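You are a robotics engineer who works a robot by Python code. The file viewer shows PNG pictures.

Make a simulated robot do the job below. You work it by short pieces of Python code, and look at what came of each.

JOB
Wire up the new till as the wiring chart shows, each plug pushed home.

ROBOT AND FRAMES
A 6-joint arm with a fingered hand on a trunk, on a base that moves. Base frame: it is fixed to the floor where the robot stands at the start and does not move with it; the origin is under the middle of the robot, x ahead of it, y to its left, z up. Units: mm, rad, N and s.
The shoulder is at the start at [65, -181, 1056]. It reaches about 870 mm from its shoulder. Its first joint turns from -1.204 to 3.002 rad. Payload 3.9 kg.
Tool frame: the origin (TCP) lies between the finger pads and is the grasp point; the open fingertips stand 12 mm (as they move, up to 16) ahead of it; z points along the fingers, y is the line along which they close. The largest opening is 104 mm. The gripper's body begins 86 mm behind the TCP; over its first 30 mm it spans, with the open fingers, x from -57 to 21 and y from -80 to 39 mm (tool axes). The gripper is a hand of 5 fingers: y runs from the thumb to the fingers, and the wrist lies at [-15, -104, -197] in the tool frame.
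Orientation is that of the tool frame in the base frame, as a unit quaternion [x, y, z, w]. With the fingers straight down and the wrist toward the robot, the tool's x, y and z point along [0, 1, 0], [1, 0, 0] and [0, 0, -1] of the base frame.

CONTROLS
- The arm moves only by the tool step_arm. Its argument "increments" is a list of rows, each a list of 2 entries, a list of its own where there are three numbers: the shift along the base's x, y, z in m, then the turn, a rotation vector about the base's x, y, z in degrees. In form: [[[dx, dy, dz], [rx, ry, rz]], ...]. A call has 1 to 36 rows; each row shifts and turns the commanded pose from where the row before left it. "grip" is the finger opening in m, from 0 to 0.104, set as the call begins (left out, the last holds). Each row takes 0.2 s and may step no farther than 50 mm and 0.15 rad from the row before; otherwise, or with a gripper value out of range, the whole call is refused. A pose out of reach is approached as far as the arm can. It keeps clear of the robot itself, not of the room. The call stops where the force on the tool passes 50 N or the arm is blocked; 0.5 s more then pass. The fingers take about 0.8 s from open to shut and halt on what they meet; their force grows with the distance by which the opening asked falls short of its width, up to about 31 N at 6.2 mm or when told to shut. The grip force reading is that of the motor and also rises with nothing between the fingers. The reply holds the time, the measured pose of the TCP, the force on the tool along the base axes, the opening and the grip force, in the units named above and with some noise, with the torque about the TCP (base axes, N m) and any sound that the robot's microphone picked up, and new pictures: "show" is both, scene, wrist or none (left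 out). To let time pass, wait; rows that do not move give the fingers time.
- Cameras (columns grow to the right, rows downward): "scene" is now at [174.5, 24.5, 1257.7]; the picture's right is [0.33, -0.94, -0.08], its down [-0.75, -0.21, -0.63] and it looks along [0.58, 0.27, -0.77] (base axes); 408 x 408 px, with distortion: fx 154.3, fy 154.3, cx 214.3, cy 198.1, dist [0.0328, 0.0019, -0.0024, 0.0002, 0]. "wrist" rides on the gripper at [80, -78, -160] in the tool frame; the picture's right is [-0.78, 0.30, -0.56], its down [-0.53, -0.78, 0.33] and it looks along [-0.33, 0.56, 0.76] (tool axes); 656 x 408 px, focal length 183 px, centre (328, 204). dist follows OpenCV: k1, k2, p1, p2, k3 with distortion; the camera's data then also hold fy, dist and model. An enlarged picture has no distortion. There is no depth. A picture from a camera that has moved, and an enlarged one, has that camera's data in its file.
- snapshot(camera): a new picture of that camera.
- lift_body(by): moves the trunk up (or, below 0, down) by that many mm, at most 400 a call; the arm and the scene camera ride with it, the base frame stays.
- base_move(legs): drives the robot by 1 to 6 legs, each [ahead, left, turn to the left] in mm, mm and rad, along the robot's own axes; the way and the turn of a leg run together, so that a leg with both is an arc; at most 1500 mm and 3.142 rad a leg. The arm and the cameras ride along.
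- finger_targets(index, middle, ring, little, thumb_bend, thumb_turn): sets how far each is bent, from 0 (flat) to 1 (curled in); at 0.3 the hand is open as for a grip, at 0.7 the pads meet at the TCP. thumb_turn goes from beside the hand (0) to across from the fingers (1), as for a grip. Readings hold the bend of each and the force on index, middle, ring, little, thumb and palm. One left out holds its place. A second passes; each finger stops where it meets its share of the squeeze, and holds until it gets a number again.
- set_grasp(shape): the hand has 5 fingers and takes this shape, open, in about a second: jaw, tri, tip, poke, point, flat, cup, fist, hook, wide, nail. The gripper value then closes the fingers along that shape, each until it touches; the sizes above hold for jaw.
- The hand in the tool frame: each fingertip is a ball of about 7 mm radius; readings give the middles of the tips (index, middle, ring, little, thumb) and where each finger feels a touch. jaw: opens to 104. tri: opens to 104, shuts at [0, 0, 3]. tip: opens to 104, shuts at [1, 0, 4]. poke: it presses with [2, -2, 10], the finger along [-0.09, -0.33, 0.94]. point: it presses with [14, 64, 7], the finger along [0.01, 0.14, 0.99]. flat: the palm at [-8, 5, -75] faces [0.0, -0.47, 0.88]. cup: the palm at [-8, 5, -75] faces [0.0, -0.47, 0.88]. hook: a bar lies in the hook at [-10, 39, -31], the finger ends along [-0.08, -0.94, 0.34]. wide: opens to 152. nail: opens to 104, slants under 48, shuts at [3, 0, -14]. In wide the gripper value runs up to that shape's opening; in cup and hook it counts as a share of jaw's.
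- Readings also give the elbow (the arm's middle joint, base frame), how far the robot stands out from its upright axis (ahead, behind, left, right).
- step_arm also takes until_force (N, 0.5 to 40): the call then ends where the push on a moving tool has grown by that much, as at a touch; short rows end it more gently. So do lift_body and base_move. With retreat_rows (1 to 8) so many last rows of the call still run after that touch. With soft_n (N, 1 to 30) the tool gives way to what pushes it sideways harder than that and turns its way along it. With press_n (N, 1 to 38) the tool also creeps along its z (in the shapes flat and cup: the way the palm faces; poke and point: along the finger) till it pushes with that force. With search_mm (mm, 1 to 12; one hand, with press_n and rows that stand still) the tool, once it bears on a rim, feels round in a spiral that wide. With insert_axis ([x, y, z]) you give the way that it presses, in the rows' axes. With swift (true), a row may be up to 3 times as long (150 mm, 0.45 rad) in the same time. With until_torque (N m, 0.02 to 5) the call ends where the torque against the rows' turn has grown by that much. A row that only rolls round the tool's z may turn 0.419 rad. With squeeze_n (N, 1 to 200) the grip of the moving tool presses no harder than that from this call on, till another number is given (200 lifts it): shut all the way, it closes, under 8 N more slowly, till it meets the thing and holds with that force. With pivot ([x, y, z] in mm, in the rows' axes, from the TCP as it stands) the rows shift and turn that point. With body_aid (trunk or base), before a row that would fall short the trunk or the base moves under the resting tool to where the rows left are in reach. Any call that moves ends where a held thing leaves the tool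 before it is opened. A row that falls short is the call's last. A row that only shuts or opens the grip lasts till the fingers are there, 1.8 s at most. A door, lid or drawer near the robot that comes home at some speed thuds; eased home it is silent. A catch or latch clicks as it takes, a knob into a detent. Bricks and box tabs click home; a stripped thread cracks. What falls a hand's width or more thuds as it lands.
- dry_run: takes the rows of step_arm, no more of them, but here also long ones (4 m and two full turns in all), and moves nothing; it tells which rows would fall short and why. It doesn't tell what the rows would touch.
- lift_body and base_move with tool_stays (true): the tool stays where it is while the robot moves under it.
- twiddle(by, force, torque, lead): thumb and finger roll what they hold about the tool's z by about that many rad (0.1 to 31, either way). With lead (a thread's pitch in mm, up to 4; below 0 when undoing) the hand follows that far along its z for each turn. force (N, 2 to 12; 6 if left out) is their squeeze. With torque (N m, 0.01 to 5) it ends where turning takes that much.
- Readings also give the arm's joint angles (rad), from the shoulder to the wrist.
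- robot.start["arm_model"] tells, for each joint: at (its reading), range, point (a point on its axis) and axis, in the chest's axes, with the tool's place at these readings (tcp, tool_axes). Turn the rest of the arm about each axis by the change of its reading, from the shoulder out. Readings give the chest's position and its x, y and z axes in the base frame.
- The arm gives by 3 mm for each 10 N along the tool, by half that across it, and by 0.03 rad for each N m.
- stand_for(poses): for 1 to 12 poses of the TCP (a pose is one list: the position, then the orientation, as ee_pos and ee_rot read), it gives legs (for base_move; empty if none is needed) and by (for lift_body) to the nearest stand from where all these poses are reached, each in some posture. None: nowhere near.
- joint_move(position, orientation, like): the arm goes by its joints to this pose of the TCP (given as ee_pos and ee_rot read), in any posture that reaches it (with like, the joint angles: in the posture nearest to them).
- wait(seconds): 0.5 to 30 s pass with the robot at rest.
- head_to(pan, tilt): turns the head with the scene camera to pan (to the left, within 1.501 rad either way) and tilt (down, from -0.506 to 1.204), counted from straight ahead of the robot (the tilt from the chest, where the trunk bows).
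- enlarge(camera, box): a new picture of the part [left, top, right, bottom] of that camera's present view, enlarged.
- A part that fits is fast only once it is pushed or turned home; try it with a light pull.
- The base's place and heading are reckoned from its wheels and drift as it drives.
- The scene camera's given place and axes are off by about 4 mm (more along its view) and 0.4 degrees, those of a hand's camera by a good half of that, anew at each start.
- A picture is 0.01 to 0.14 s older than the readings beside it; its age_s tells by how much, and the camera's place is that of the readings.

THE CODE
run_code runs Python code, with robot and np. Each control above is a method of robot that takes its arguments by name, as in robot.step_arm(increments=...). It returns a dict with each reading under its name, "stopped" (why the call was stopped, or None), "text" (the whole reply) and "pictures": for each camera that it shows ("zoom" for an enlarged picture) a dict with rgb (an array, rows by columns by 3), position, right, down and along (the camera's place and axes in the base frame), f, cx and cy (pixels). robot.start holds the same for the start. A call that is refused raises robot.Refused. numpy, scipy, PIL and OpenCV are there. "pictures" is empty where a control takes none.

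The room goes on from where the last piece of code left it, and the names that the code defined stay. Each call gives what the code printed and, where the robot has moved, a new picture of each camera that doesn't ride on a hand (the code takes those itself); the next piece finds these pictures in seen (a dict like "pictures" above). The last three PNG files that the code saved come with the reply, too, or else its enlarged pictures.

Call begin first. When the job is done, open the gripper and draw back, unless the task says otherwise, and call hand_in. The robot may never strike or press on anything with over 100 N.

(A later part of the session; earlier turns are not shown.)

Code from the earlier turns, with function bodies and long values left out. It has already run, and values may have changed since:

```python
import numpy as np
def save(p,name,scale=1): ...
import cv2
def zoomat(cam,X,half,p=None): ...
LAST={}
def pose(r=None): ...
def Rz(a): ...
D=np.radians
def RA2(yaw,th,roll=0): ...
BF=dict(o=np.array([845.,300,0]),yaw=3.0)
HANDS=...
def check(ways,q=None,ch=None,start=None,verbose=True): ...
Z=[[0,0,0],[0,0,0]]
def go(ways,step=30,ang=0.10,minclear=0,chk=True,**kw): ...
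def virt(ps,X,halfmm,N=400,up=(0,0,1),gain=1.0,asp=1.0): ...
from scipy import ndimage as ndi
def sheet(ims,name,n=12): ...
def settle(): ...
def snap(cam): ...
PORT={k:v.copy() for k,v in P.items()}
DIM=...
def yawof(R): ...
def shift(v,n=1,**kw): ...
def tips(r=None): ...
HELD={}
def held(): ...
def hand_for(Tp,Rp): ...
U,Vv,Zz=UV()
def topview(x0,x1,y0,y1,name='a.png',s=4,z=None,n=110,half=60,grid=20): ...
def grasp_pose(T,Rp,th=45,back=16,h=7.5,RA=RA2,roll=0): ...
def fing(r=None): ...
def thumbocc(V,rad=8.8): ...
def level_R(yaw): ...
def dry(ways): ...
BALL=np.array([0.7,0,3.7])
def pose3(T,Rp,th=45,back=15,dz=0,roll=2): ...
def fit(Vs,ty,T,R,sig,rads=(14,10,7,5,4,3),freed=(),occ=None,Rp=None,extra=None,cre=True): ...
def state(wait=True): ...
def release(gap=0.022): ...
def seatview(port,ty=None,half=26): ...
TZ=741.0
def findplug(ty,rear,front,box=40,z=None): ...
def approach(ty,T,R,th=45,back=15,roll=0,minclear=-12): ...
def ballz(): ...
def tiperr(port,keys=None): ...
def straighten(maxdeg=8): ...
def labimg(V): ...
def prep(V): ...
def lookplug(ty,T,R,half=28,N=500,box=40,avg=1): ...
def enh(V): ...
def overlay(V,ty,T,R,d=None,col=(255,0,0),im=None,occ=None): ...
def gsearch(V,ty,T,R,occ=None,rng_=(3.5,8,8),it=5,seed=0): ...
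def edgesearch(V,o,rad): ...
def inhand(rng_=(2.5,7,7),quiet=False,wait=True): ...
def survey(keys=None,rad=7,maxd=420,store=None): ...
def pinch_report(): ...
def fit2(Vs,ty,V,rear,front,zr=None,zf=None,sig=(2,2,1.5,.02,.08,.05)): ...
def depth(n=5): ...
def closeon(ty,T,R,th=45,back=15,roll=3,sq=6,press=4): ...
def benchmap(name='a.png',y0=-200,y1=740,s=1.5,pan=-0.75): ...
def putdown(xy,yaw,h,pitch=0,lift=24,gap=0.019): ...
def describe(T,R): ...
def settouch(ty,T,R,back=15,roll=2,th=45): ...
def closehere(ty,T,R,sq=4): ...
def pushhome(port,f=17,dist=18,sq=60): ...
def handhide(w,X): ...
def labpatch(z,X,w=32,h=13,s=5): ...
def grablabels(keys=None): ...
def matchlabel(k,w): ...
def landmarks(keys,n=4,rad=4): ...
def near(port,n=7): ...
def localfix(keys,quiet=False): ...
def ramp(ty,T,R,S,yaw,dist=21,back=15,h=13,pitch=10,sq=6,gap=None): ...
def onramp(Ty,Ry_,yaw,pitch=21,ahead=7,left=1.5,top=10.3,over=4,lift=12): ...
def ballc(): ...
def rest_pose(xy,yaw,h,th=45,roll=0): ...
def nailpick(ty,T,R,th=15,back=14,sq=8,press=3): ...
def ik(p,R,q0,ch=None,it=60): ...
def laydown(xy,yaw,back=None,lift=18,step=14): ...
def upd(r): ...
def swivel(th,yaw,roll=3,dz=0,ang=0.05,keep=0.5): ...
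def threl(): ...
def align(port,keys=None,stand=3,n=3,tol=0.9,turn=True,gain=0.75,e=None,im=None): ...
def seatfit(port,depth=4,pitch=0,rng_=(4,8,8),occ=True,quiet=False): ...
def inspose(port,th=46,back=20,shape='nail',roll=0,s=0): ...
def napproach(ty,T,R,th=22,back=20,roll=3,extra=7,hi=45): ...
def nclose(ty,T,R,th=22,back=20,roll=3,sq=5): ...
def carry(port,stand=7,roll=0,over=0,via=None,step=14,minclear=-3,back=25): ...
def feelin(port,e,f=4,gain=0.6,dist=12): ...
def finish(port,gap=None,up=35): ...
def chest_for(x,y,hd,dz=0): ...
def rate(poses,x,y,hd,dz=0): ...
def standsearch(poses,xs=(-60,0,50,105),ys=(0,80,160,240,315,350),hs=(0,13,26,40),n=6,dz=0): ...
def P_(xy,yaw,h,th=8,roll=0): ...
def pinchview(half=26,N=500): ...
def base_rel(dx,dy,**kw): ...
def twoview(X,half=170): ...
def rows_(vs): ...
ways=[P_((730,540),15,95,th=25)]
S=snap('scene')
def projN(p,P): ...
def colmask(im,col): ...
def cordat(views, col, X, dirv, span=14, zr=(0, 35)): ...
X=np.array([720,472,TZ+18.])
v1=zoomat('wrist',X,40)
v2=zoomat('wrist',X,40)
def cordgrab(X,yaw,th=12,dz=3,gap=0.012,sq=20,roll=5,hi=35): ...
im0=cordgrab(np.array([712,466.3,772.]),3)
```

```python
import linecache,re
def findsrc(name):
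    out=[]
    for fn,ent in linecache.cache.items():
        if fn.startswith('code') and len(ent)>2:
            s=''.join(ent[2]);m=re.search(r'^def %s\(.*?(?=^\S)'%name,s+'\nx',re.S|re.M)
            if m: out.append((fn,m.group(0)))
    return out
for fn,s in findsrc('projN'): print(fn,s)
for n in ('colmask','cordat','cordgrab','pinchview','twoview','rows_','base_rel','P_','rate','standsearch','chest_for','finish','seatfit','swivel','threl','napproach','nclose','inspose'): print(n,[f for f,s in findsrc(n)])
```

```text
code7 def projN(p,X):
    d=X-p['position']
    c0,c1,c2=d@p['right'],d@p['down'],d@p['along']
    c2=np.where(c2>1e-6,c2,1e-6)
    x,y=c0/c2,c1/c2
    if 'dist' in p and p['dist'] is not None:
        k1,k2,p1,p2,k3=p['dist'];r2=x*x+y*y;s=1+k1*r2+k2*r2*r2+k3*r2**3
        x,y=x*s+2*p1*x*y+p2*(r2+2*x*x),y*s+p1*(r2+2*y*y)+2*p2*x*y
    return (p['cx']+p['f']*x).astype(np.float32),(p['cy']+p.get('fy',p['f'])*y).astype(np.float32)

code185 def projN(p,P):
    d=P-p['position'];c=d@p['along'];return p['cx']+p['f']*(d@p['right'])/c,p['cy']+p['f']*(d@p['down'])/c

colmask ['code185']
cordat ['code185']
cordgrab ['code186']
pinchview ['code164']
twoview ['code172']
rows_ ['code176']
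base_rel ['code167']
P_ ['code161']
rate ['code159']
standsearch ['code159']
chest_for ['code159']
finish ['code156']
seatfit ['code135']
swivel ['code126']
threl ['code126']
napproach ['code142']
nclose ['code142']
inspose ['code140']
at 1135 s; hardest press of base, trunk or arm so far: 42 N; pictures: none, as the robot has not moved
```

```python
exec(findsrc('projN')[0][1])
im0=pinchview(32)
shift([0,0,20],3);go([P_((722,428),0,62,th=12,roll=5)],step=10,until_force=3);state()
sheet([im0,pinchview(70)],'a.png');save(snap('wrist'),'w.png',1.5)
S=snap('scene');save(zoomat('scene',[700,450,760],30,S),'b.png',1.6)
```

```text
at 1139 s; hardest press of base, trunk or arm so far: 42 N; pictures: scene, a.png, w.png, b.png
```

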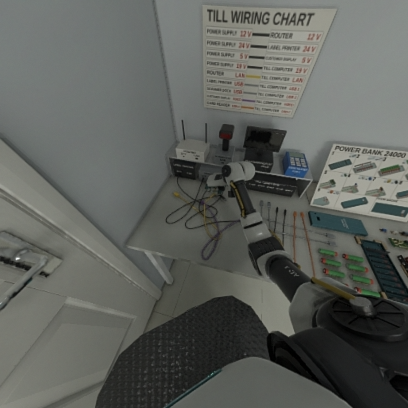

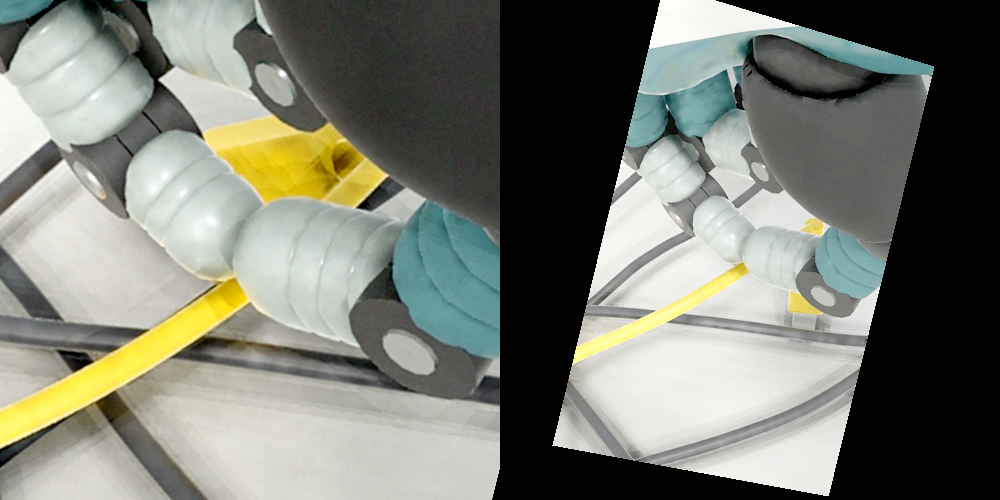

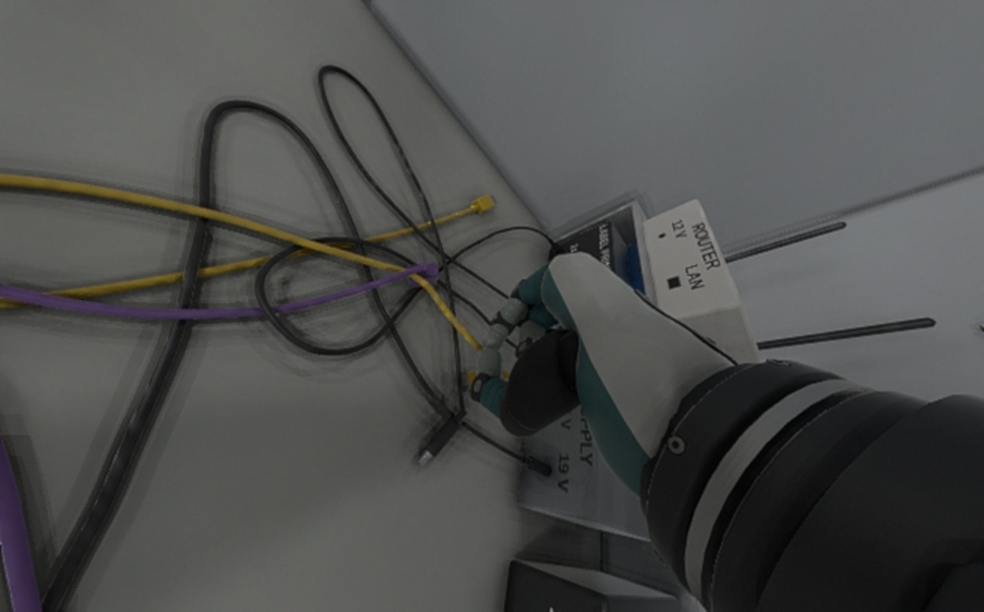

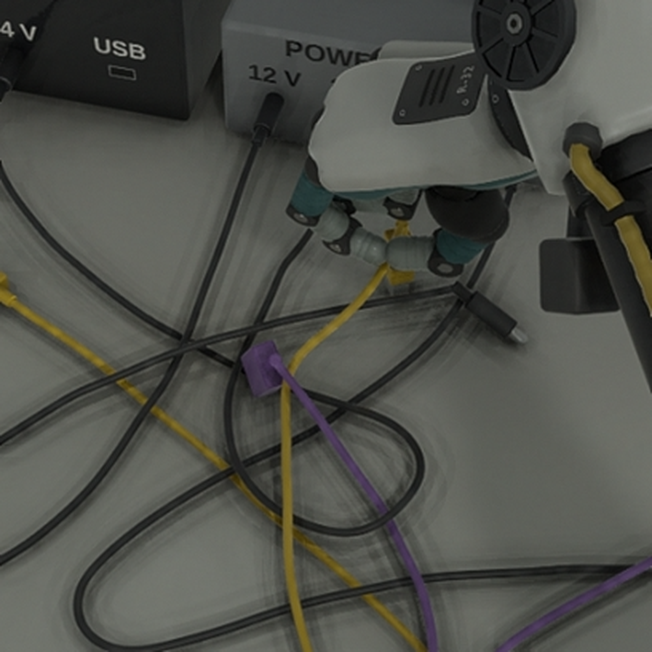

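```python
ways=[P_((738,432),0,62,th=20,roll=5),P_((738,432),0,44,th=20,roll=5),P_((722,432),0,34,th=20,roll=5),P_((703,432),0,20,th=20,roll=5)]
print(check(ways))
go(ways,step=6,until_force=3,minclear=3);state()
S=snap('scene');save(zoomat('scene',[720,440,750],24,S),'b.png',1.6);save(snap('wrist'),'w.png',1.5)
```

```text
check: clear (13.7, 'hand8', 'table') margin 0.61 q6 1.24 q [ 0.49  0.21  0.    1.57  0.6  -1.24 -1.  ]
((13.7, 'hand8', 'table'), np.float64(0.6124144228147159), array([ 0.49,  0.21,  0.  ,  1.57,  0.6 , -1.24, -1.  ]))
at 1143 s; hardest press of base, trunk or arm so far: 42 N; pictures: scene, b.png, w.png
```

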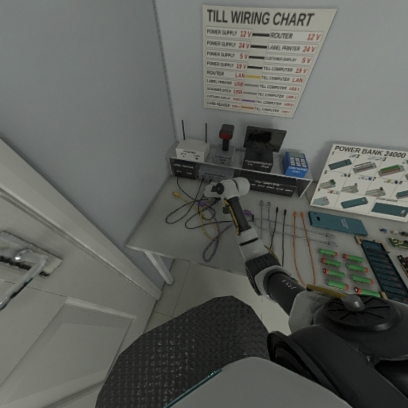

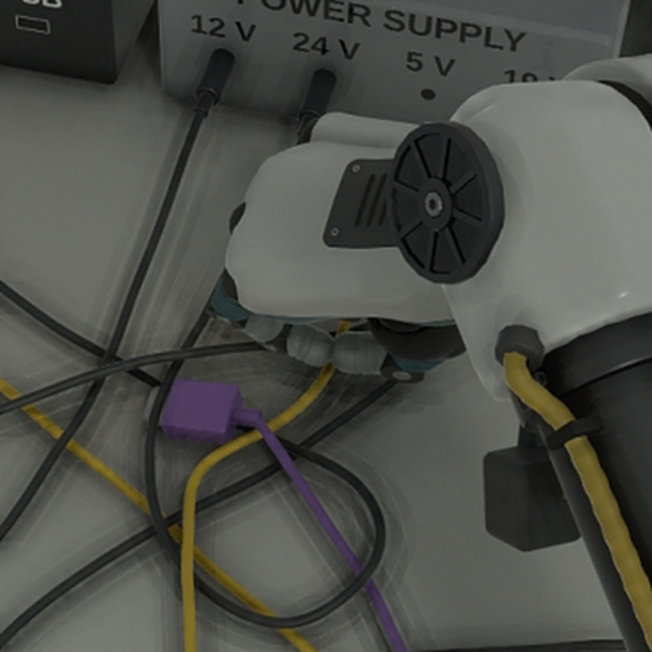

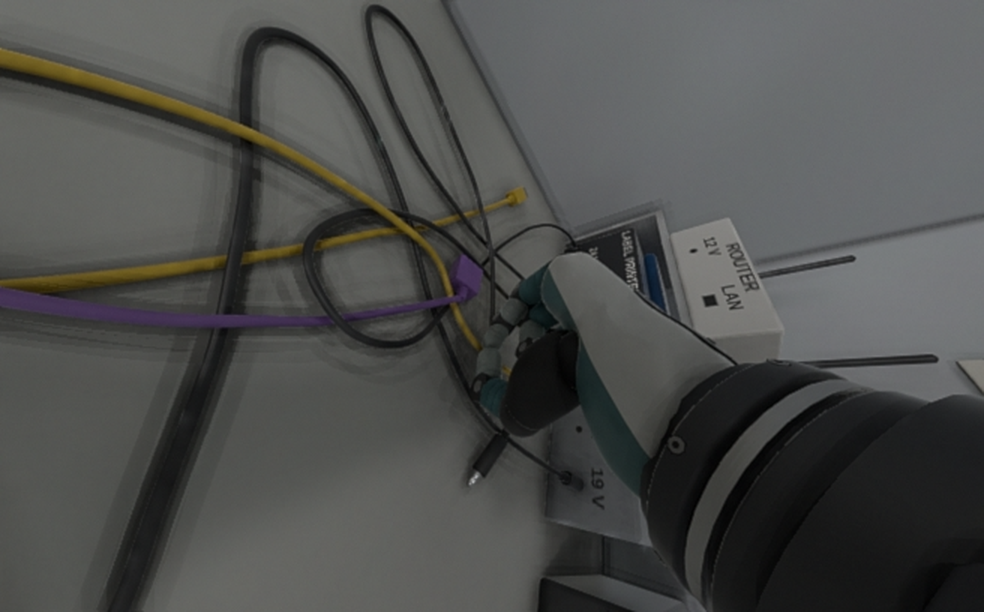

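```python
upd(robot.step_arm(increments=[Z]*3,grip=0.014));shift([0,0,25],3)
go([P_((715,500),8,95,th=25)],minclear=10);settle();state()
topview(560,800,320,560,'a.png',s=4,z=TZ+8)
save(snap('wrist'),'w.png',1.5)
```

```text
at 1148 s; hardest press of base, trunk or arm so far: 42 N; pictures: scene, a.png, w.png
```

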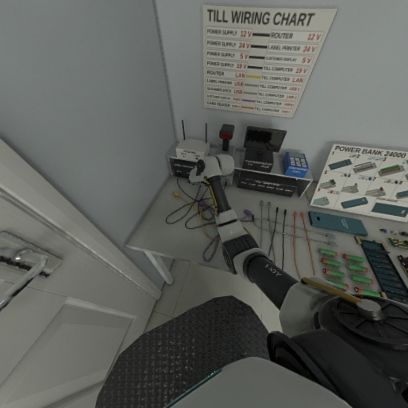

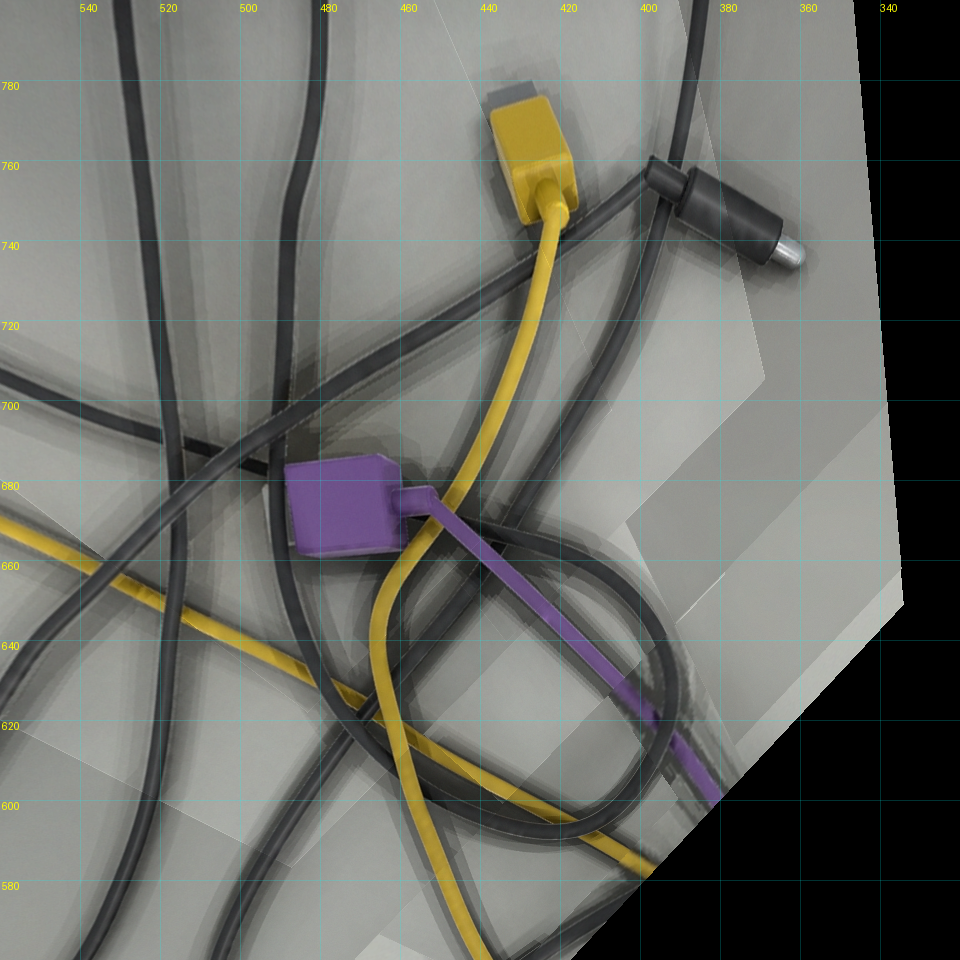

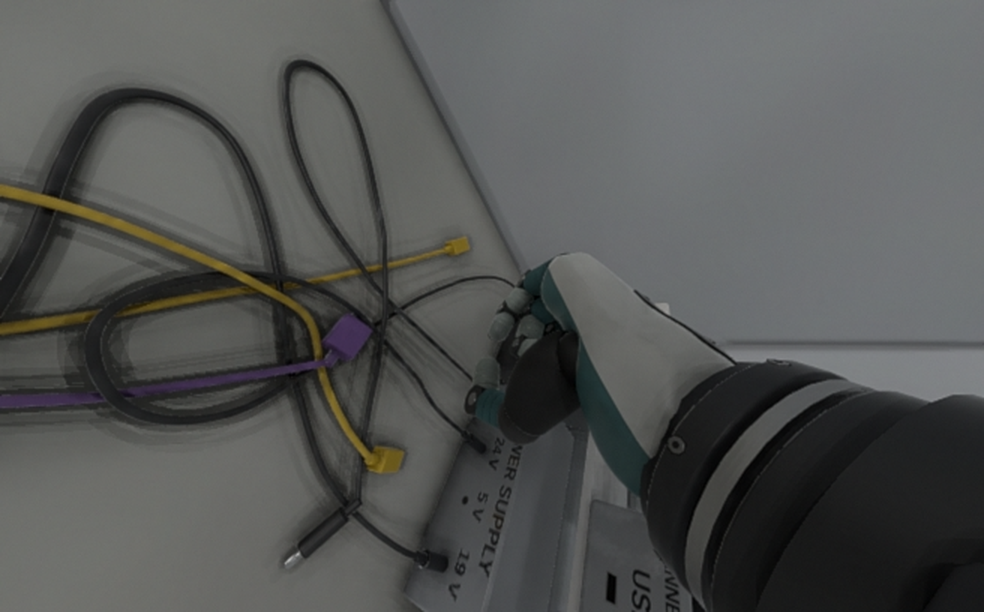

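```python
go([P_((680,450),8,70,th=15)],minclear=10);settle();state()
w=snap('wrist');X=np.array([622,397,TZ+8.])
a=enh(prep(virt(zoomat('wrist',X,45,w),X,35,600)))
X=np.array([530,350,TZ+8.]);b=enh(prep(virt(zoomat('wrist',X,70,w),X,70,600)))
sheet([a,b],'a.png');save(w,'w.png',1.5)
```

```text
at 1150 s; hardest press of base, trunk or arm so far: 42 N; pictures: scene, a.png, w.png
```

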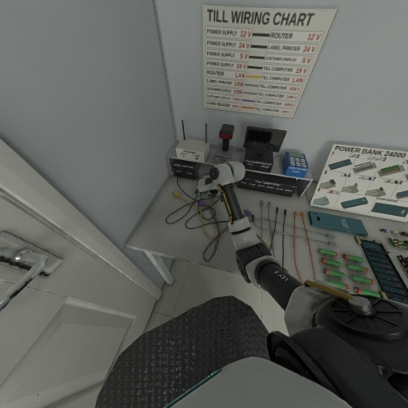

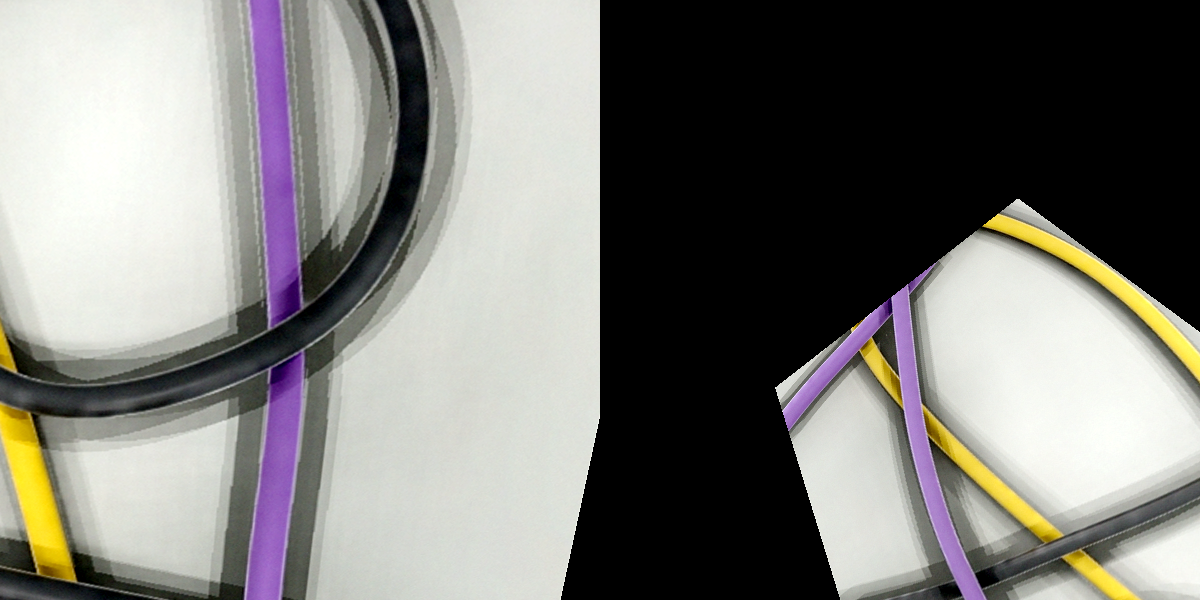

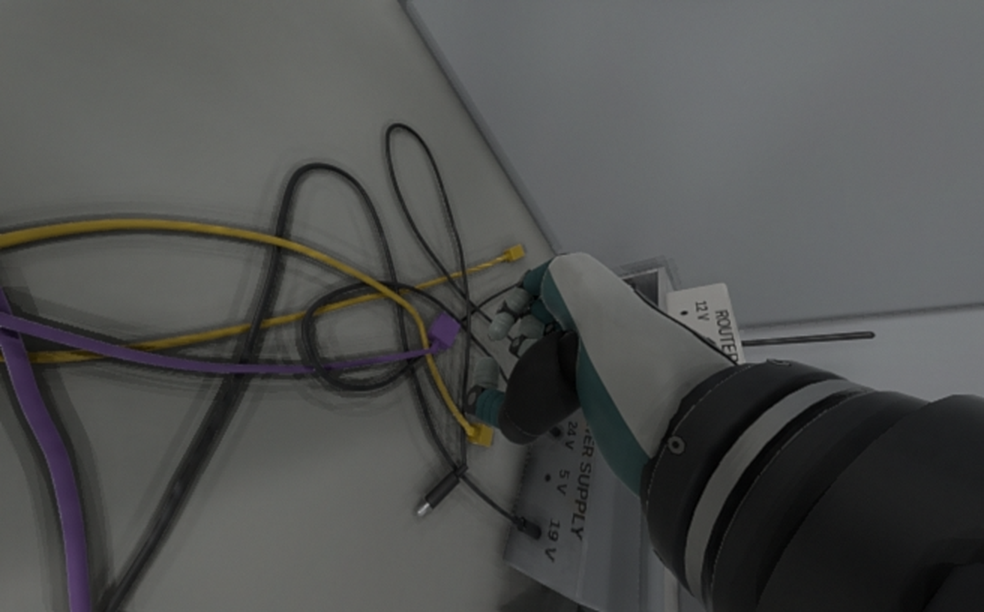

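```python
upd(robot.set_grasp(shape='tip'));upd(robot.step_arm(increments=[Z]*2,grip=0.032))
base_rel(-25,-110)
ways=[P_((690,260),45,70,th=25)];print(dry(ways).split('\n')[0],check(ways))
go(ways,minclear=10);settle();state()
T,R,im=findplug('v',(684,231),(692,255))
sheet([im],'a.png');save(snap('wrist'),'w.png',1.5)
for yw in (72,): 
    pg,Rg=grasp_pose(T,R,30,14);print(check([(pg,Rg)]),dry([(pg,Rg),P_((590,225),-20,20,th=30)]).split('\n')[0])
```

```text
[51.1, 141.5, 0.666] [658.2, 341.8, 798.5] [0.1, -0.2, 0.3]
check: clear (70.5, 'hand8', 'table') margin 0.31 q6 1.57 q [ 0.66  0.5   0.    1.47  1.19 -1.7  -1.67]
every row is in reach ((70.5, 'hand8', 'table'), np.float64(0.31135661460590724), array([ 0.66,  0.5 ,  0.  ,  1.47,  1.19, -1.7 , -1.67]))
plug [693.88 255.23 746.43] yaw 71.3 [ 0.57 -1.61  0.12 -0.   -0.   -0.01]
check: clear (19.7, 'hand8', 'table') margin 0.14 q6 1.72 q [ 0.81  0.46  0.    1.    1.17 -1.87 -2.37]
((19.7, 'hand8', 'table'), np.float64(0.13936061097994035), array([ 0.81,  0.46,  0.  ,  1.  ,  1.17, -1.87, -2.37])) every row is in reach
at 1158 s; hardest press of base, trunk or arm so far: 42 N; pictures: scene, a.png, w.png
```

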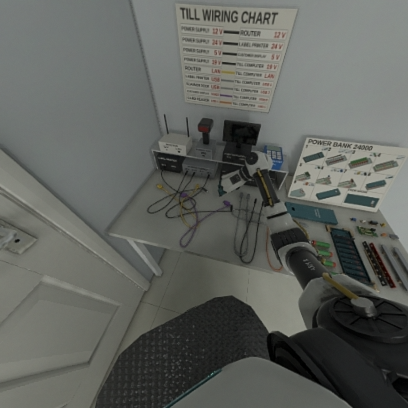

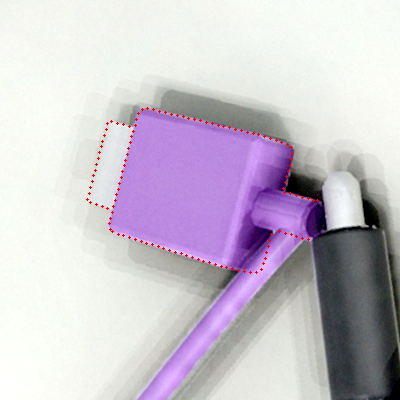

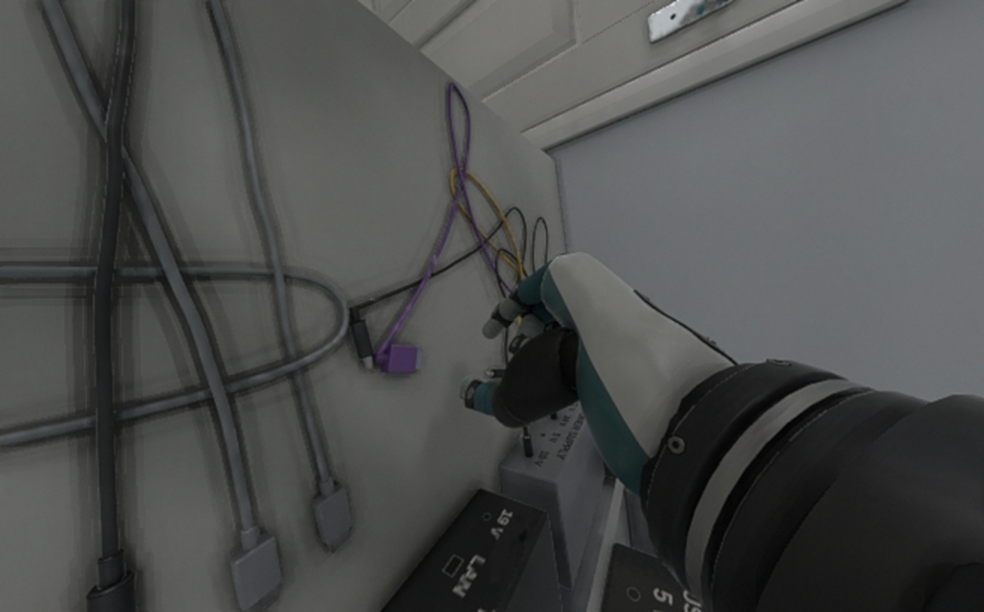

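```python
def tpick(ty,T,R,th=45,back=16,roll=2,sq=12,extra=8,hi=40,look=True,press=2.5):
    if LAST['shape']!='tip':upd(robot.set_grasp(shape='tip'))
    upd(robot.step_arm(increments=[Z],grip=(DIM[ty]['W']+extra)/1000))
    pg,Rg=pose3(T,R,th=th,back=back,dz=0,roll=roll);low=TZ+7.5-(pg+Rg@BALL)[2]
    if low>0: pg=pg+[0,0,low]
    ways=[(pg+[0,0,hi],Rg),(pg+[0,0,16],Rg)]
    t=dry(ways+[(pg,Rg)]).split('\n')[0]
    if 'every row' not in t: raise RuntimeError(t)
    c=check(ways+[(pg-[0,0,1],Rg)],verbose=False)
    if c is None or c[0][0]<(3 if c[0][2]!='table' else -8): raise RuntimeError('tight %s'%(c,))
    go(ways,minclear=-8);settle();state();im0=None
    if look:
        V=lookplug(ty,T,R);T,R,_,x=fit(V,ty,T,R,[1.5,2,.5,.02,.02,.05],occ=thumbocc(V));describe(T,R);im0=overlay(V,ty,T,R)
    pg,Rg=pose3(T,R,th=th,back=back,dz=0,roll=roll);low=TZ+7.5-(pg+Rg@BALL)[2]
    dy=-Rg[:,1]*tips().mean(0)[1]
    if low>-1.5:
        go((pg+[0,0,max(low,0)+4]+dy,Rg),chk=False,step=8);shift([0,0,-8],9,until_force=press)
    else: go((pg+dy+[0,0,0.5],Rg),chk=False,step=5);upd(robot.step_arm(increments=[Z]))
    closehere(ty,T,R,sq=sq);print('balls',ballz())
    return im0
im0=tpick('v',T,R,th=32,back=11,extra=7)
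shift([0,0,22],3,hold=1);im1,V=inhand(rng_=(3,6,6));fing()
sheet([im0,im1],'a.png')
```

```text
plug [695.06 253.02 746.34] ypr [71.28 -0.08  0.38] axis height front/mid/rear [5.3, 5.3, 5.3]
  >> 1164.2 stopped in row 9: the force on the tool changed by as much as was asked; the commanded pos {}
t 1165.9 gap 17.2 gf 5.7 ff [4.9, 0.0, 0.0, 0.1, 5.6, 0.0] tips [[0.7, 14.6, 4.4], [-0.8, -16.0, 3.3]] touch [0.9, 11.1, 4.2] [-0.9, -12.1, 4.4]
balls [8.0, 8.8]
in hand: score 0.74 pinch [-10.29   0.49   2.94] ypr [69.87 -0.17 -0.02] moved [-0.4 -1.3  0.3 -1.6 -0.1]
t 1167.5 gap 17.1 gf 5.1 ff [4.6, 0.0, 0.1, 0.1, 4.7, 0.0] tips [[0.4, 16.6, 3.6], [-0.3, -15.4, 3.2]] touch [0.8, 11.4, 3.5] [-0.6, -10.4, 2.9]
at 1168 s; hardest press of base, trunk or arm so far: 42 N; pictures: scene, a.png
```

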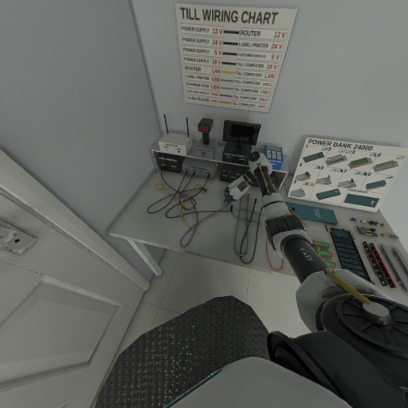

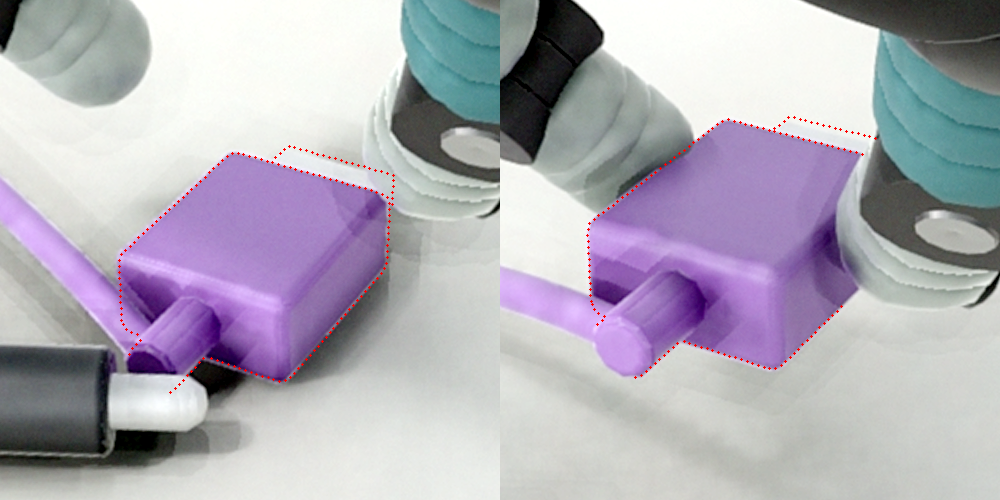

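```python
Tp,Rp=laydown((588,240),-5,lift=22,step=22)
go([P_((665,265),10,70,th=25)],minclear=10);settle();state()
topview(540,760,140,360,'a.png',s=4.2,z=TZ+4)
```

```text
t 1171.2 gap 20.5 gf 5.9 ff [4.6, 0.0, 0.0, 0.0, 4.6, 0.0] tips [[0.4, 15.9, 2.7], [0.2, -16.0, 2.0]] touch [-0.2, 11.4, 3.0] [-0.1, -9.4, 3.2]
  >> 1172.9 stopped in row 6: the force on the tool changed by as much as was asked; the commanded pos {}
at 1178 s; hardest press of base, trunk or arm so far: 42 N; pictures: scene, a.png
```

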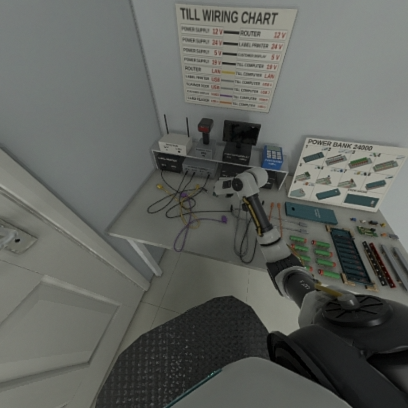

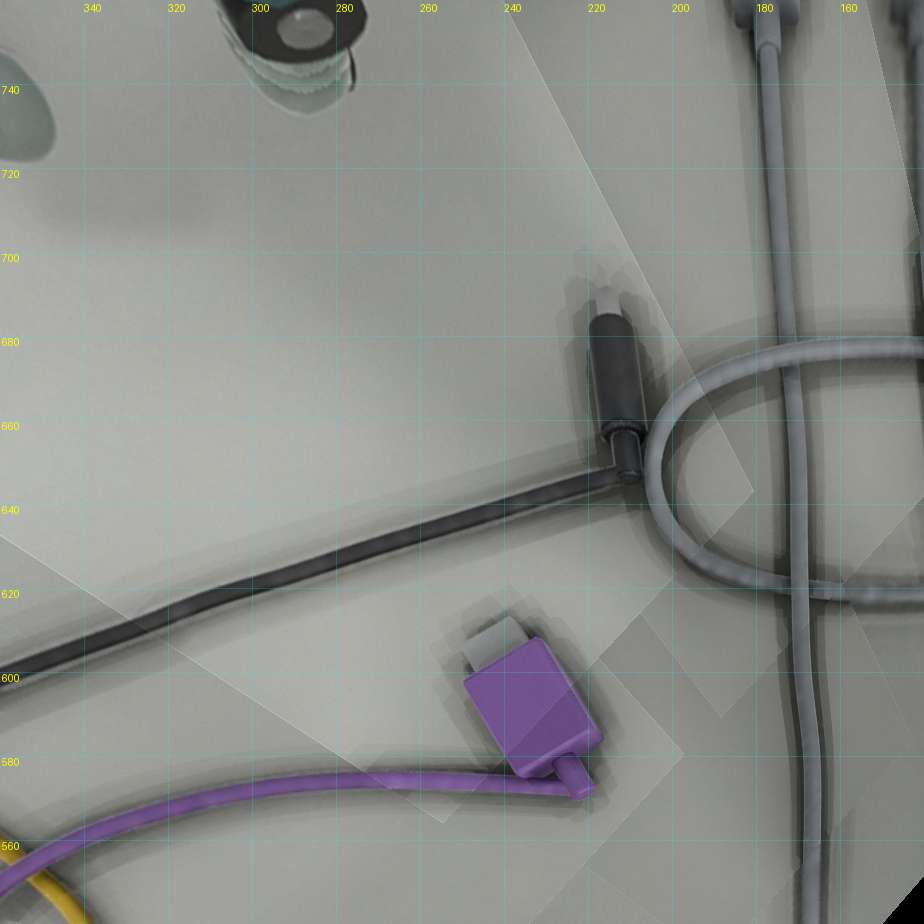

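```python
T,R,im=findplug('b',(658,211.5),(683,215))
im0=tpick('b',T,R,th=28,back=8,extra=7,sq=5)
p,Rm=pose();c=p+Rm@BALL
pn,Rn=rest_pose((748,280),-8,c[2]-TZ+1.0,th=28,roll=2)
go([(p+[4,14,1],Rm),(pn,Rn)],step=12,minclear=-8,until_force=4);fing()
upd(robot.step_arm(increments=[Z]*2,grip=0.018));shift([-10,0,45],3,hold=1);state()
T=np.array([756,279,TZ+5.2]);R=Rz(D(-8));V=lookplug('b',T,R,half=40,box=55)
sheet([im0,overlay(V,'b',T,R)],'a.png')
```

```text
plug [681.23 214.34 746.3 ] yaw 7.5 [-2.13 -0.24  0.06 -0.   -0.   -0.01]
plug [681.14 214.81 747.65] ypr [ 5.54 -2.79  0.01] axis height front/mid/rear [6.7, 5.9, 5.4]
  >> 1183.3 stopped in row 4: the force on the tool changed by as much as was asked; the commanded pos {}
t 1184.8 gap 1.8 gf 4.7 ff [6.0, 0.0, 0.1, 0.0, 5.2, 0.1] tips [[2.0, 8.0, 5.8], [0.3, -12.3, 3.0]] touch [2.2, 2.5, 6.0] [0.8, -7.5, 5.2]
balls [6.9, 9.4]
t 1189.5 gap 1.0 gf 4.4 ff [4.9, 0.0, 0.0, 0.1, 6.5, 0.0] tips [[0.9, 7.2, 3.9], [0.9, -12.2, 3.5]] touch [1.8, 2.5, 5.5] [2.2, -6.6, 6.1]
at 1193 s; hardest press of base, trunk or arm so far: 42 N; pictures: scene, a.png
```

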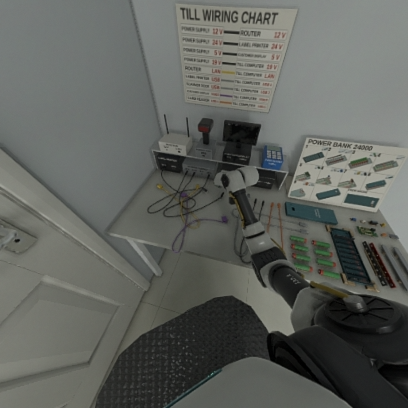

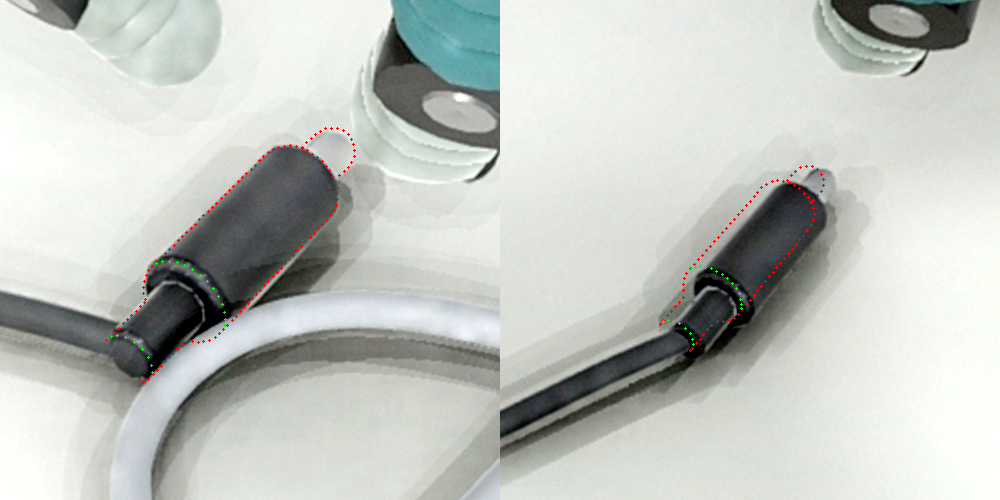

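```python
T,R,_,x=fit(V,'b',T,R,[2,3,.3,.01,.01,.08]);describe(T,R)
pg,Rg=grasp_pose(T,R,53,20,7.5,RA2,2);print(check([(pg,Rg)]),dry([(pg,Rg)]).split('\n')[0])
T,R,im=napproach('b',T,R)
im0=nclose('b',T,R,back=21.5)
upd(robot.step_arm(increments=[Z],grip=0.0,squeeze_n=3))
yw=yawof(held()[1])
swivel(38,yw,dz=0.5,keep=0.4)
swivel(53,yw,roll=2,dz=0.3,keep=0.1)
im1,V=inhand(rng_=(3,10,8));print('threl',threl())
sheet([im0,im1],'a.png')
```

```text
plug [754.93 276.55 747.04] ypr [-9.77 -2.06  0.01] axis height front/mid/rear [6.0, 5.5, 5.1]
check: clear (6.9, 'cam', 'table') margin 0.50 q6 0.70 q [ 0.31  0.1   0.    1.58  0.01 -0.7  -1.01]
((6.9, 'cam', 'table'), np.float64(0.5004770029293107), array([ 0.31,  0.1 ,  0.  ,  1.58,  0.01, -0.7 , -1.01])) every row is in reach
check: clear (0.8, 'hand8', 'table') margin 0.68 q6 1.11 q [ 0.54  0.28  0.    1.41  0.53 -1.11 -0.93]
refit [-1.62 -0.05 -0.13 -0.    0.01  0.02]
plug [753.38 277.08 746.72] ypr [-8.88 -1.69 -0.02] axis height front/mid/rear [5.7, 5.3, 5.0]
  >> 1200.9 stopped in row 7: the force on the tool changed by as much as was asked; the commanded pos {}
t 1203.7 gap 6.5 gf 5.1 ff [7.2, 0.1, 0.1, 0.0, 5.1, 0.0] tips [[3.3, 9.0, -13.5], [2.8, -12.6, -16.0]] touch [3.2, 4.1, -9.1] [3.2, -6.8, -11.3]
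ball z [7.0, 8.4]
in hand: score 0.69 pinch [-25.73   0.06   1.27] ypr [-11.75  -0.66   0.19] moved [ 0.9 -2.   1.9 -2.5  0. ]
t 1207.0 gap 6.8 gf 3.1 ff [3.3, 0.0, 0.1, 0.0, 4.2, 0.1] tips [[3.3, 9.0, -13.5], [2.4, -13.2, -16.5]] touch [3.8, 4.1, -9.9] [4.7, -6.8, -10.4]
balls [7.0, 8.7] F [0.8, -0.3, 2.8]
t 1209.1 gap 7.0 gf 2.9 ff [3.3, 0.0, 0.0, 0.1, 4.0, 0.0] tips [[3.3, 9.0, -13.5], [2.1, -13.2, -15.1]] touch [4.4, 3.6, -10.2] [4.2, -6.5, -9.4]
balls [5.8, 7.0] F [-0.1, 1.0, 3.3]
in hand: score 0.73 pinch [-25.68  -0.09   1.  ] ypr [-15.58 -12.65   1.05] moved [ 0.2 -0.6 -4.1 -2.2  0. ]
threl 40.360735330162775
at 1210 s; hardest press of base, trunk or arm so far: 42 N; pictures: scene, a.png
```

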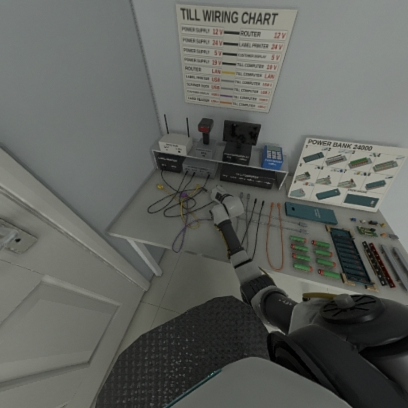

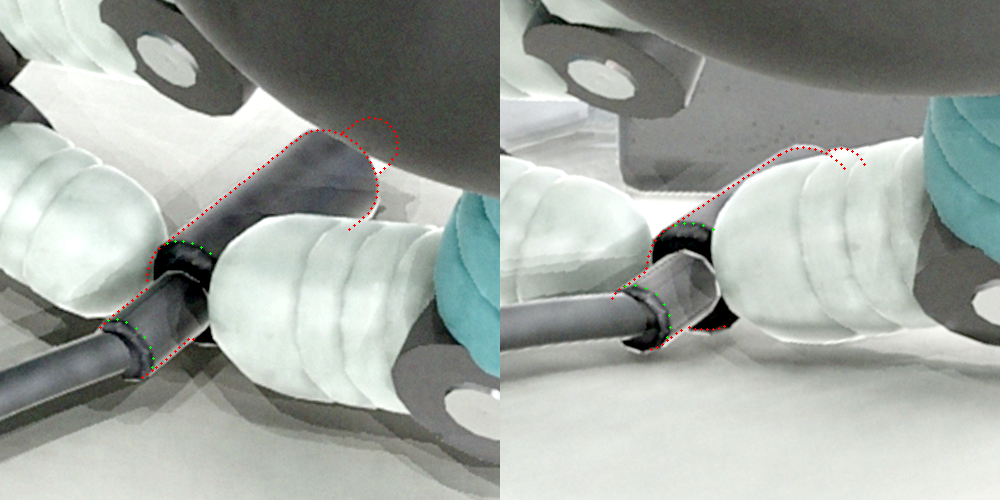

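```python
T,R=held();R=Rz(D(yawof(R)));T[2]=TZ+5.2
upd(robot.step_arm(increments=[Z]*2,grip=0.0173));shift([0,0,18],2)
T,R,im=napproach('b',T,R,back=19,hi=25)
def nclose(ty,T,R,th=22,back=19,roll=3,sq=5):
    pg,Rg=grasp_pose(T,R,th,back,7.5,RA2,roll);c=check([(pg-[0,0,2],Rg)],verbose=False)
    if c is None or (c[0][0]<3 and c[0][2]!='table'): raise RuntimeError('tight %s'%(c,))
    go((pg+[0,0,4]-Rg[:,1]*tips().mean(0)[1],Rg),chk=False);state()
    V=lookplug(ty,T,R);T,R,_,x=fit(V,ty,T,R,[1.5,1,.3,.01,.01,.03],occ=thumbocc(V));p,Rm=pose();e=R.T@(p+Rm@tips().mean(0)-T);print('before descent',e)
    shift(-R[:,0]*(e[0]+back)*0.8-R[:,1]*e[1]*0.6,1)
    shift([0,0,-9],9,until_force=2.5);state(False);p,Rm=pose();print('at touch',R.T@(p+Rm@tips().mean(0)-T))
    upd(robot.step_arm(increments=[Z]*4,grip=0.0,squeeze_n=sq,press_n=3,insert_axis=[0,0,-1]));fing();state(False)
    p,Rm=pose();print('ball z',ballz(),R.T@(p+Rm@tips().mean(0)-T));HELD.update(ty=ty,T=Rm.T@(T-p),R=Rm.T@R,k=0.5)
    y=HELD['R'][:,1];HELD['T']=HELD['T']+y*((tips().mean(0)-HELD['T'])@y)
    im,V=inhand(rng_=(3,6,8));return im
im0=nclose('b',T,R,back=19.5)
sheet([im,im0],'a.png')
```

```text
check: clear (0.8, 'hand8', 'table') margin 0.53 q6 0.79 q [ 0.53  0.25  0.    1.41  0.43 -1.08 -0.82]
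refit [-0.51  0.55 -0.03 -0.    0.   -0.01]
plug [753.87 273.54 746.11] ypr [-15.98   0.18  -0.  ] axis height front/mid/rear [5.1, 5.2, 5.2]
before descent [-20.49  -1.51   5.77]
  >> 1220.0 stopped in row 6: the force on the tool changed by as much as was asked; the commanded pos {}
at touch [-18.18   2.23   2.7 ]
t 1222.1 gap 7.6 gf 4.7 ff [4.8, 0.0, 0.0, 0.0, 4.8, 0.1] tips [[4.1, 10.7, -13.8], [3.0, -12.2, -15.9]] touch [4.0, 4.7, -11.2] [2.5, -6.3, -12.3]
ball z [6.6, 7.7] [-19.08   2.97   2.19]
in hand: score 0.78 pinch [-21.52   0.4    1.23] ypr [-16.58  -0.38   0.31] moved [ 1.7 -1.8 -0.5 -0.6  0. ]
at 1223 s; hardest press of base, trunk or arm so far: 42 N; pictures: scene, a.png
```

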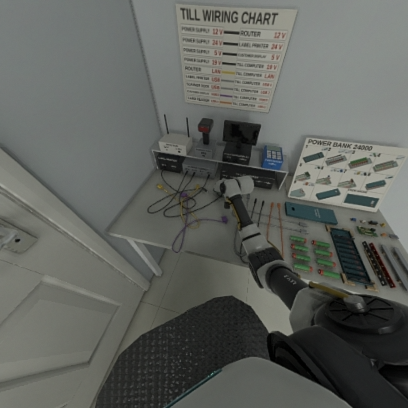

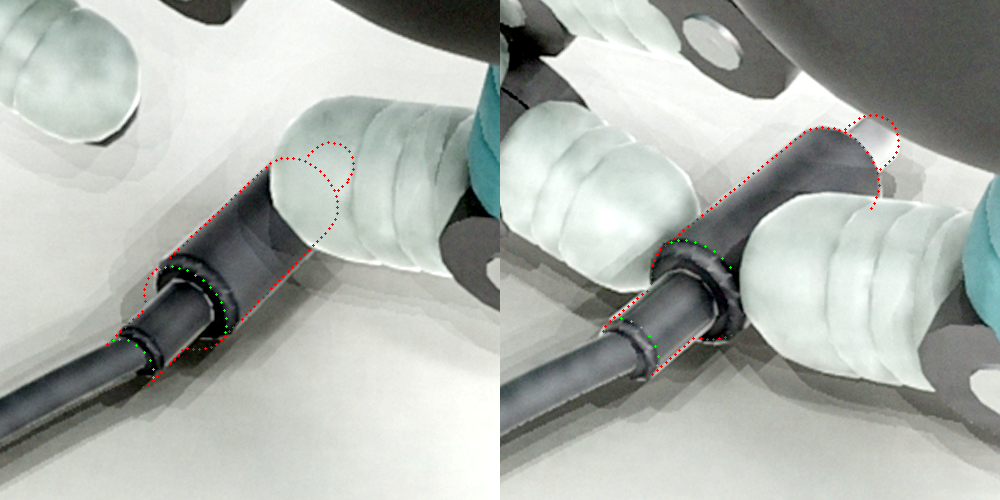

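```python
upd(robot.step_arm(increments=[Z],grip=0.0,squeeze_n=3))
yw=yawof(held()[1])
swivel(38,yw+4,dz=0.5,keep=0.4)
swivel(54,yw+8,roll=2,dz=0.3,keep=0.15)
im1,V=inhand(rng_=(3,10,8));print('threl',threl())
shift([0,0,4],2);upd(robot.step_arm(increments=[Z]*2,grip=0.0,squeeze_n=36));fing()
shift([0,0,3],1,hold=2);fing()
im2,V=inhand(rng_=(3,8,8));print('threl',threl())
upd(robot.wait(seconds=3));fing()
im3,V=inhand(rng_=(3,8,8));print('threl',threl())
sheet([im1,im2,im3],'a.png')
```

```text
t 1225.4 gap 6.7 gf 3.0 ff [3.0, 0.0, 0.1, 0.0, 4.7, 0.0] tips [[3.2, 8.9, -12.6], [3.5, -13.3, -15.8]] touch [4.0, 3.7, -12.5] [4.4, -6.4, -10.7]
balls [5.7, 6.9] F [-0.3, 0.1, 3.6]
t 1227.4 gap 6.5 gf 2.9 ff [2.7, 0.1, 0.0, 0.0, 3.4, 0.1] tips [[3.2, 8.9, -12.6], [3.0, -13.2, -14.8]] touch [3.5, 3.9, -12.4] [4.3, -7.0, -10.4]
balls [6.3, 6.9] F [-0.9, -0.1, 3.3]
in hand: score 0.76 pinch [-20.66  -0.44   0.14] ypr [-12.38 -12.16   0.22] moved [-0.4 -0.5 -2.9  3.   0. ]
threl 41.39717110738865
t 1229.7 gap 4.2 gf 31.3 ff [25.0, 0.1, 0.0, 0.0, 25.1, 0.0] tips [[4.2, 8.9, -14.3], [2.5, -11.7, -13.3]] touch [1.3, 4.4, -8.2] [-0.3, -6.7, -7.7]
t 1230.5 gap 4.0 gf 31.4 ff [25.2, 0.0, 0.0, 0.0, 25.3, 0.0] tips [[4.2, 8.9, -14.3], [2.5, -11.7, -13.3]] touch [0.4, 4.4, -8.2] [-0.2, -6.5, -7.9]
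in hand: score 0.84 pinch [-21.88   0.53   1.95] ypr [ -8.68 -15.76  -0.68] moved [ 1.2  1.7 -3.5  3.7  0. ]
threl 38.08108491864711
t 1234.0 gap 3.5 gf 31.0 ff [25.0, 0.0, 0.1, 0.0, 25.2, 0.0] tips [[4.2, 8.9, -14.3], [2.5, -11.7, -13.3]] touch [0.7, 4.2, -8.2] [1.0, -7.1, -8.3]
in hand: score 0.82 pinch [-22.15   0.19   2.13] ypr [ -9.44 -15.7   -0.24] moved [-0.2  0.  -0.  -0.8  0. ]
threl 38.10642964805626
at 1235 s; hardest press of base, trunk or arm so far: 42 N; pictures: scene, a.png
```

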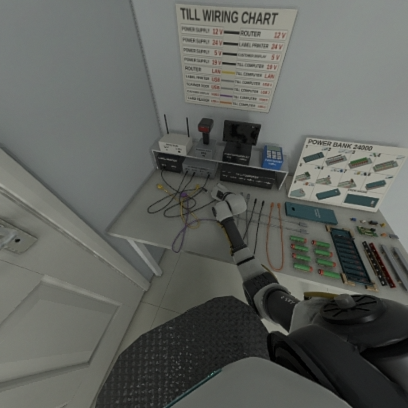

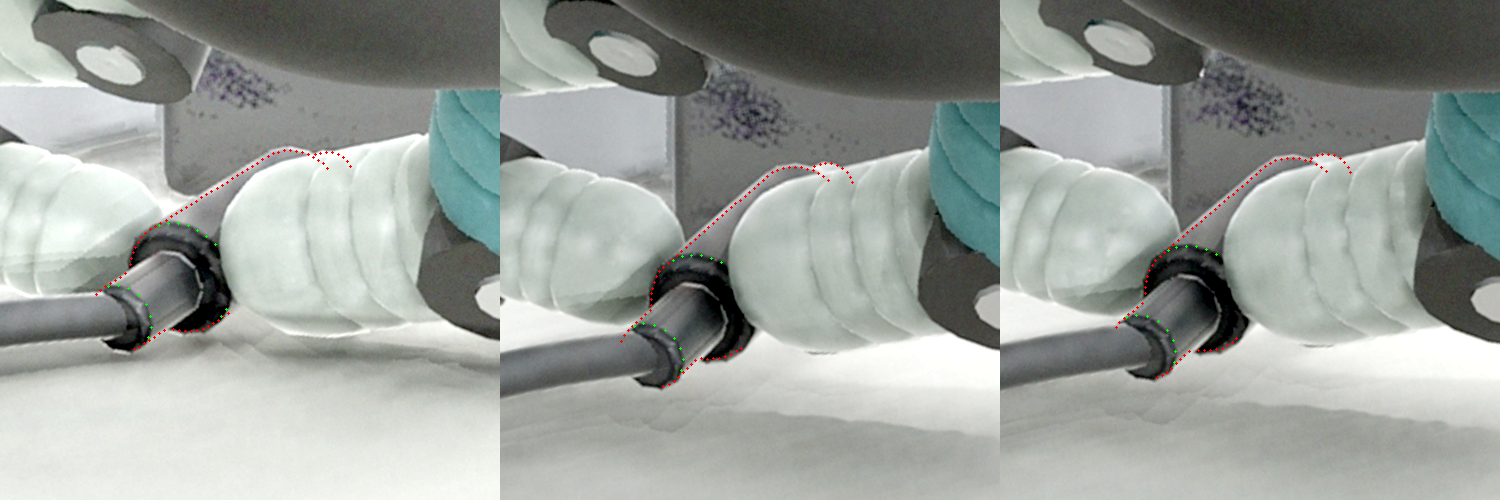

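```python
HANDS[11]=((-42,25,-42),4.5)
shift([0,0,14],2)
Rp=level_R(BF['yaw']);print([check([hand_for(PORT['T19']+U*(s-9.2),Rp)],verbose=False)[0] for s in (0,9.2)])
carry('T19',roll=0)
im1,e=tiperr('T19');print('threl',threl())
im2,e=align('T19',e=e,im=im1);fing()
sheet([im1,im2],'a.png')
```

```text
[(8.8, 'hand11', 'lower'), (-0.3, 'hand11', 'lower')]
t 1237.4 gap 2.3 gf 31.2 ff [25.2, 0.0, 0.0, 0.0, 24.4, 0.0] tips [[2.8, 8.8, -12.0], [2.9, -11.5, -15.2]] touch [1.4, 4.1, -8.3] [-0.5, -6.1, -8.2]
in hand: score 0.62 pinch [-18.49  -1.08   3.16] ypr [10.63  7.42 -2.02] moved [-1.8  1.1  6.3  7.1  0. ]
in hand: score 0.59 pinch [-20.26   0.6    1.91] ypr [ 1.88  0.12 -2.36] moved [ 1.4 -1.  -6.8 -8.5  0. ]
  local ['TLAN', 'TU1', 'PS5', 'PS24*'] [ 1.31 -0.87 -0.02] rms 0.85
  tip error [-9.9   2.01 -1.7 ]
threl 38.44125777518301
in hand: score 0.53 pinch [-20.77   0.28   2.11] ypr [ 1.94  0.01 -2.2 ] moved [ 0.  -0.  -0.   0.2  0. ]
in hand: score 0.53 pinch [-20.96   0.14   2.2 ] ypr [ 2.11  0.14 -2.1 ] moved [-0.  -0.  -0.1  0.1  0. ]
  local ['TLAN', 'TU1', 'PS5', 'PS24*'] [ 1.44 -0.96  0.22] rms 1.08
  tip error [-2.15  0.93 -0.22]
in hand: score 0.53 pinch [-22.17   0.14   2.58] ypr [ 2.44  0.22 -1.88] moved [0.1 0.1 0.1 0.2 0. ]
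in hand: score 0.54 pinch [-22.29   0.07   2.63] ypr [ 2.53  0.15 -1.57] moved [ 0.  -0.  -0.   0.2  0. ]
  local ['TLAN', 'TU1', 'PS5', 'PS24*'] [ 0.5  -0.97 -0.07] rms 0.76
  tip error [-3.35  0.57 -0.68]
t 1240.8 gap 2.3 gf 30.9 ff [25.6, 0.0, 0.0, 0.1, 24.8, 0.1] tips [[4.0, 9.1, -13.4], [2.9, -11.5, -15.2]] touch [1.4, 4.0, -7.5] [0.2, -7.0, -8.0]
at 1241 s; hardest press of base, trunk or arm so far: 42 N; pictures: scene, a.png
```

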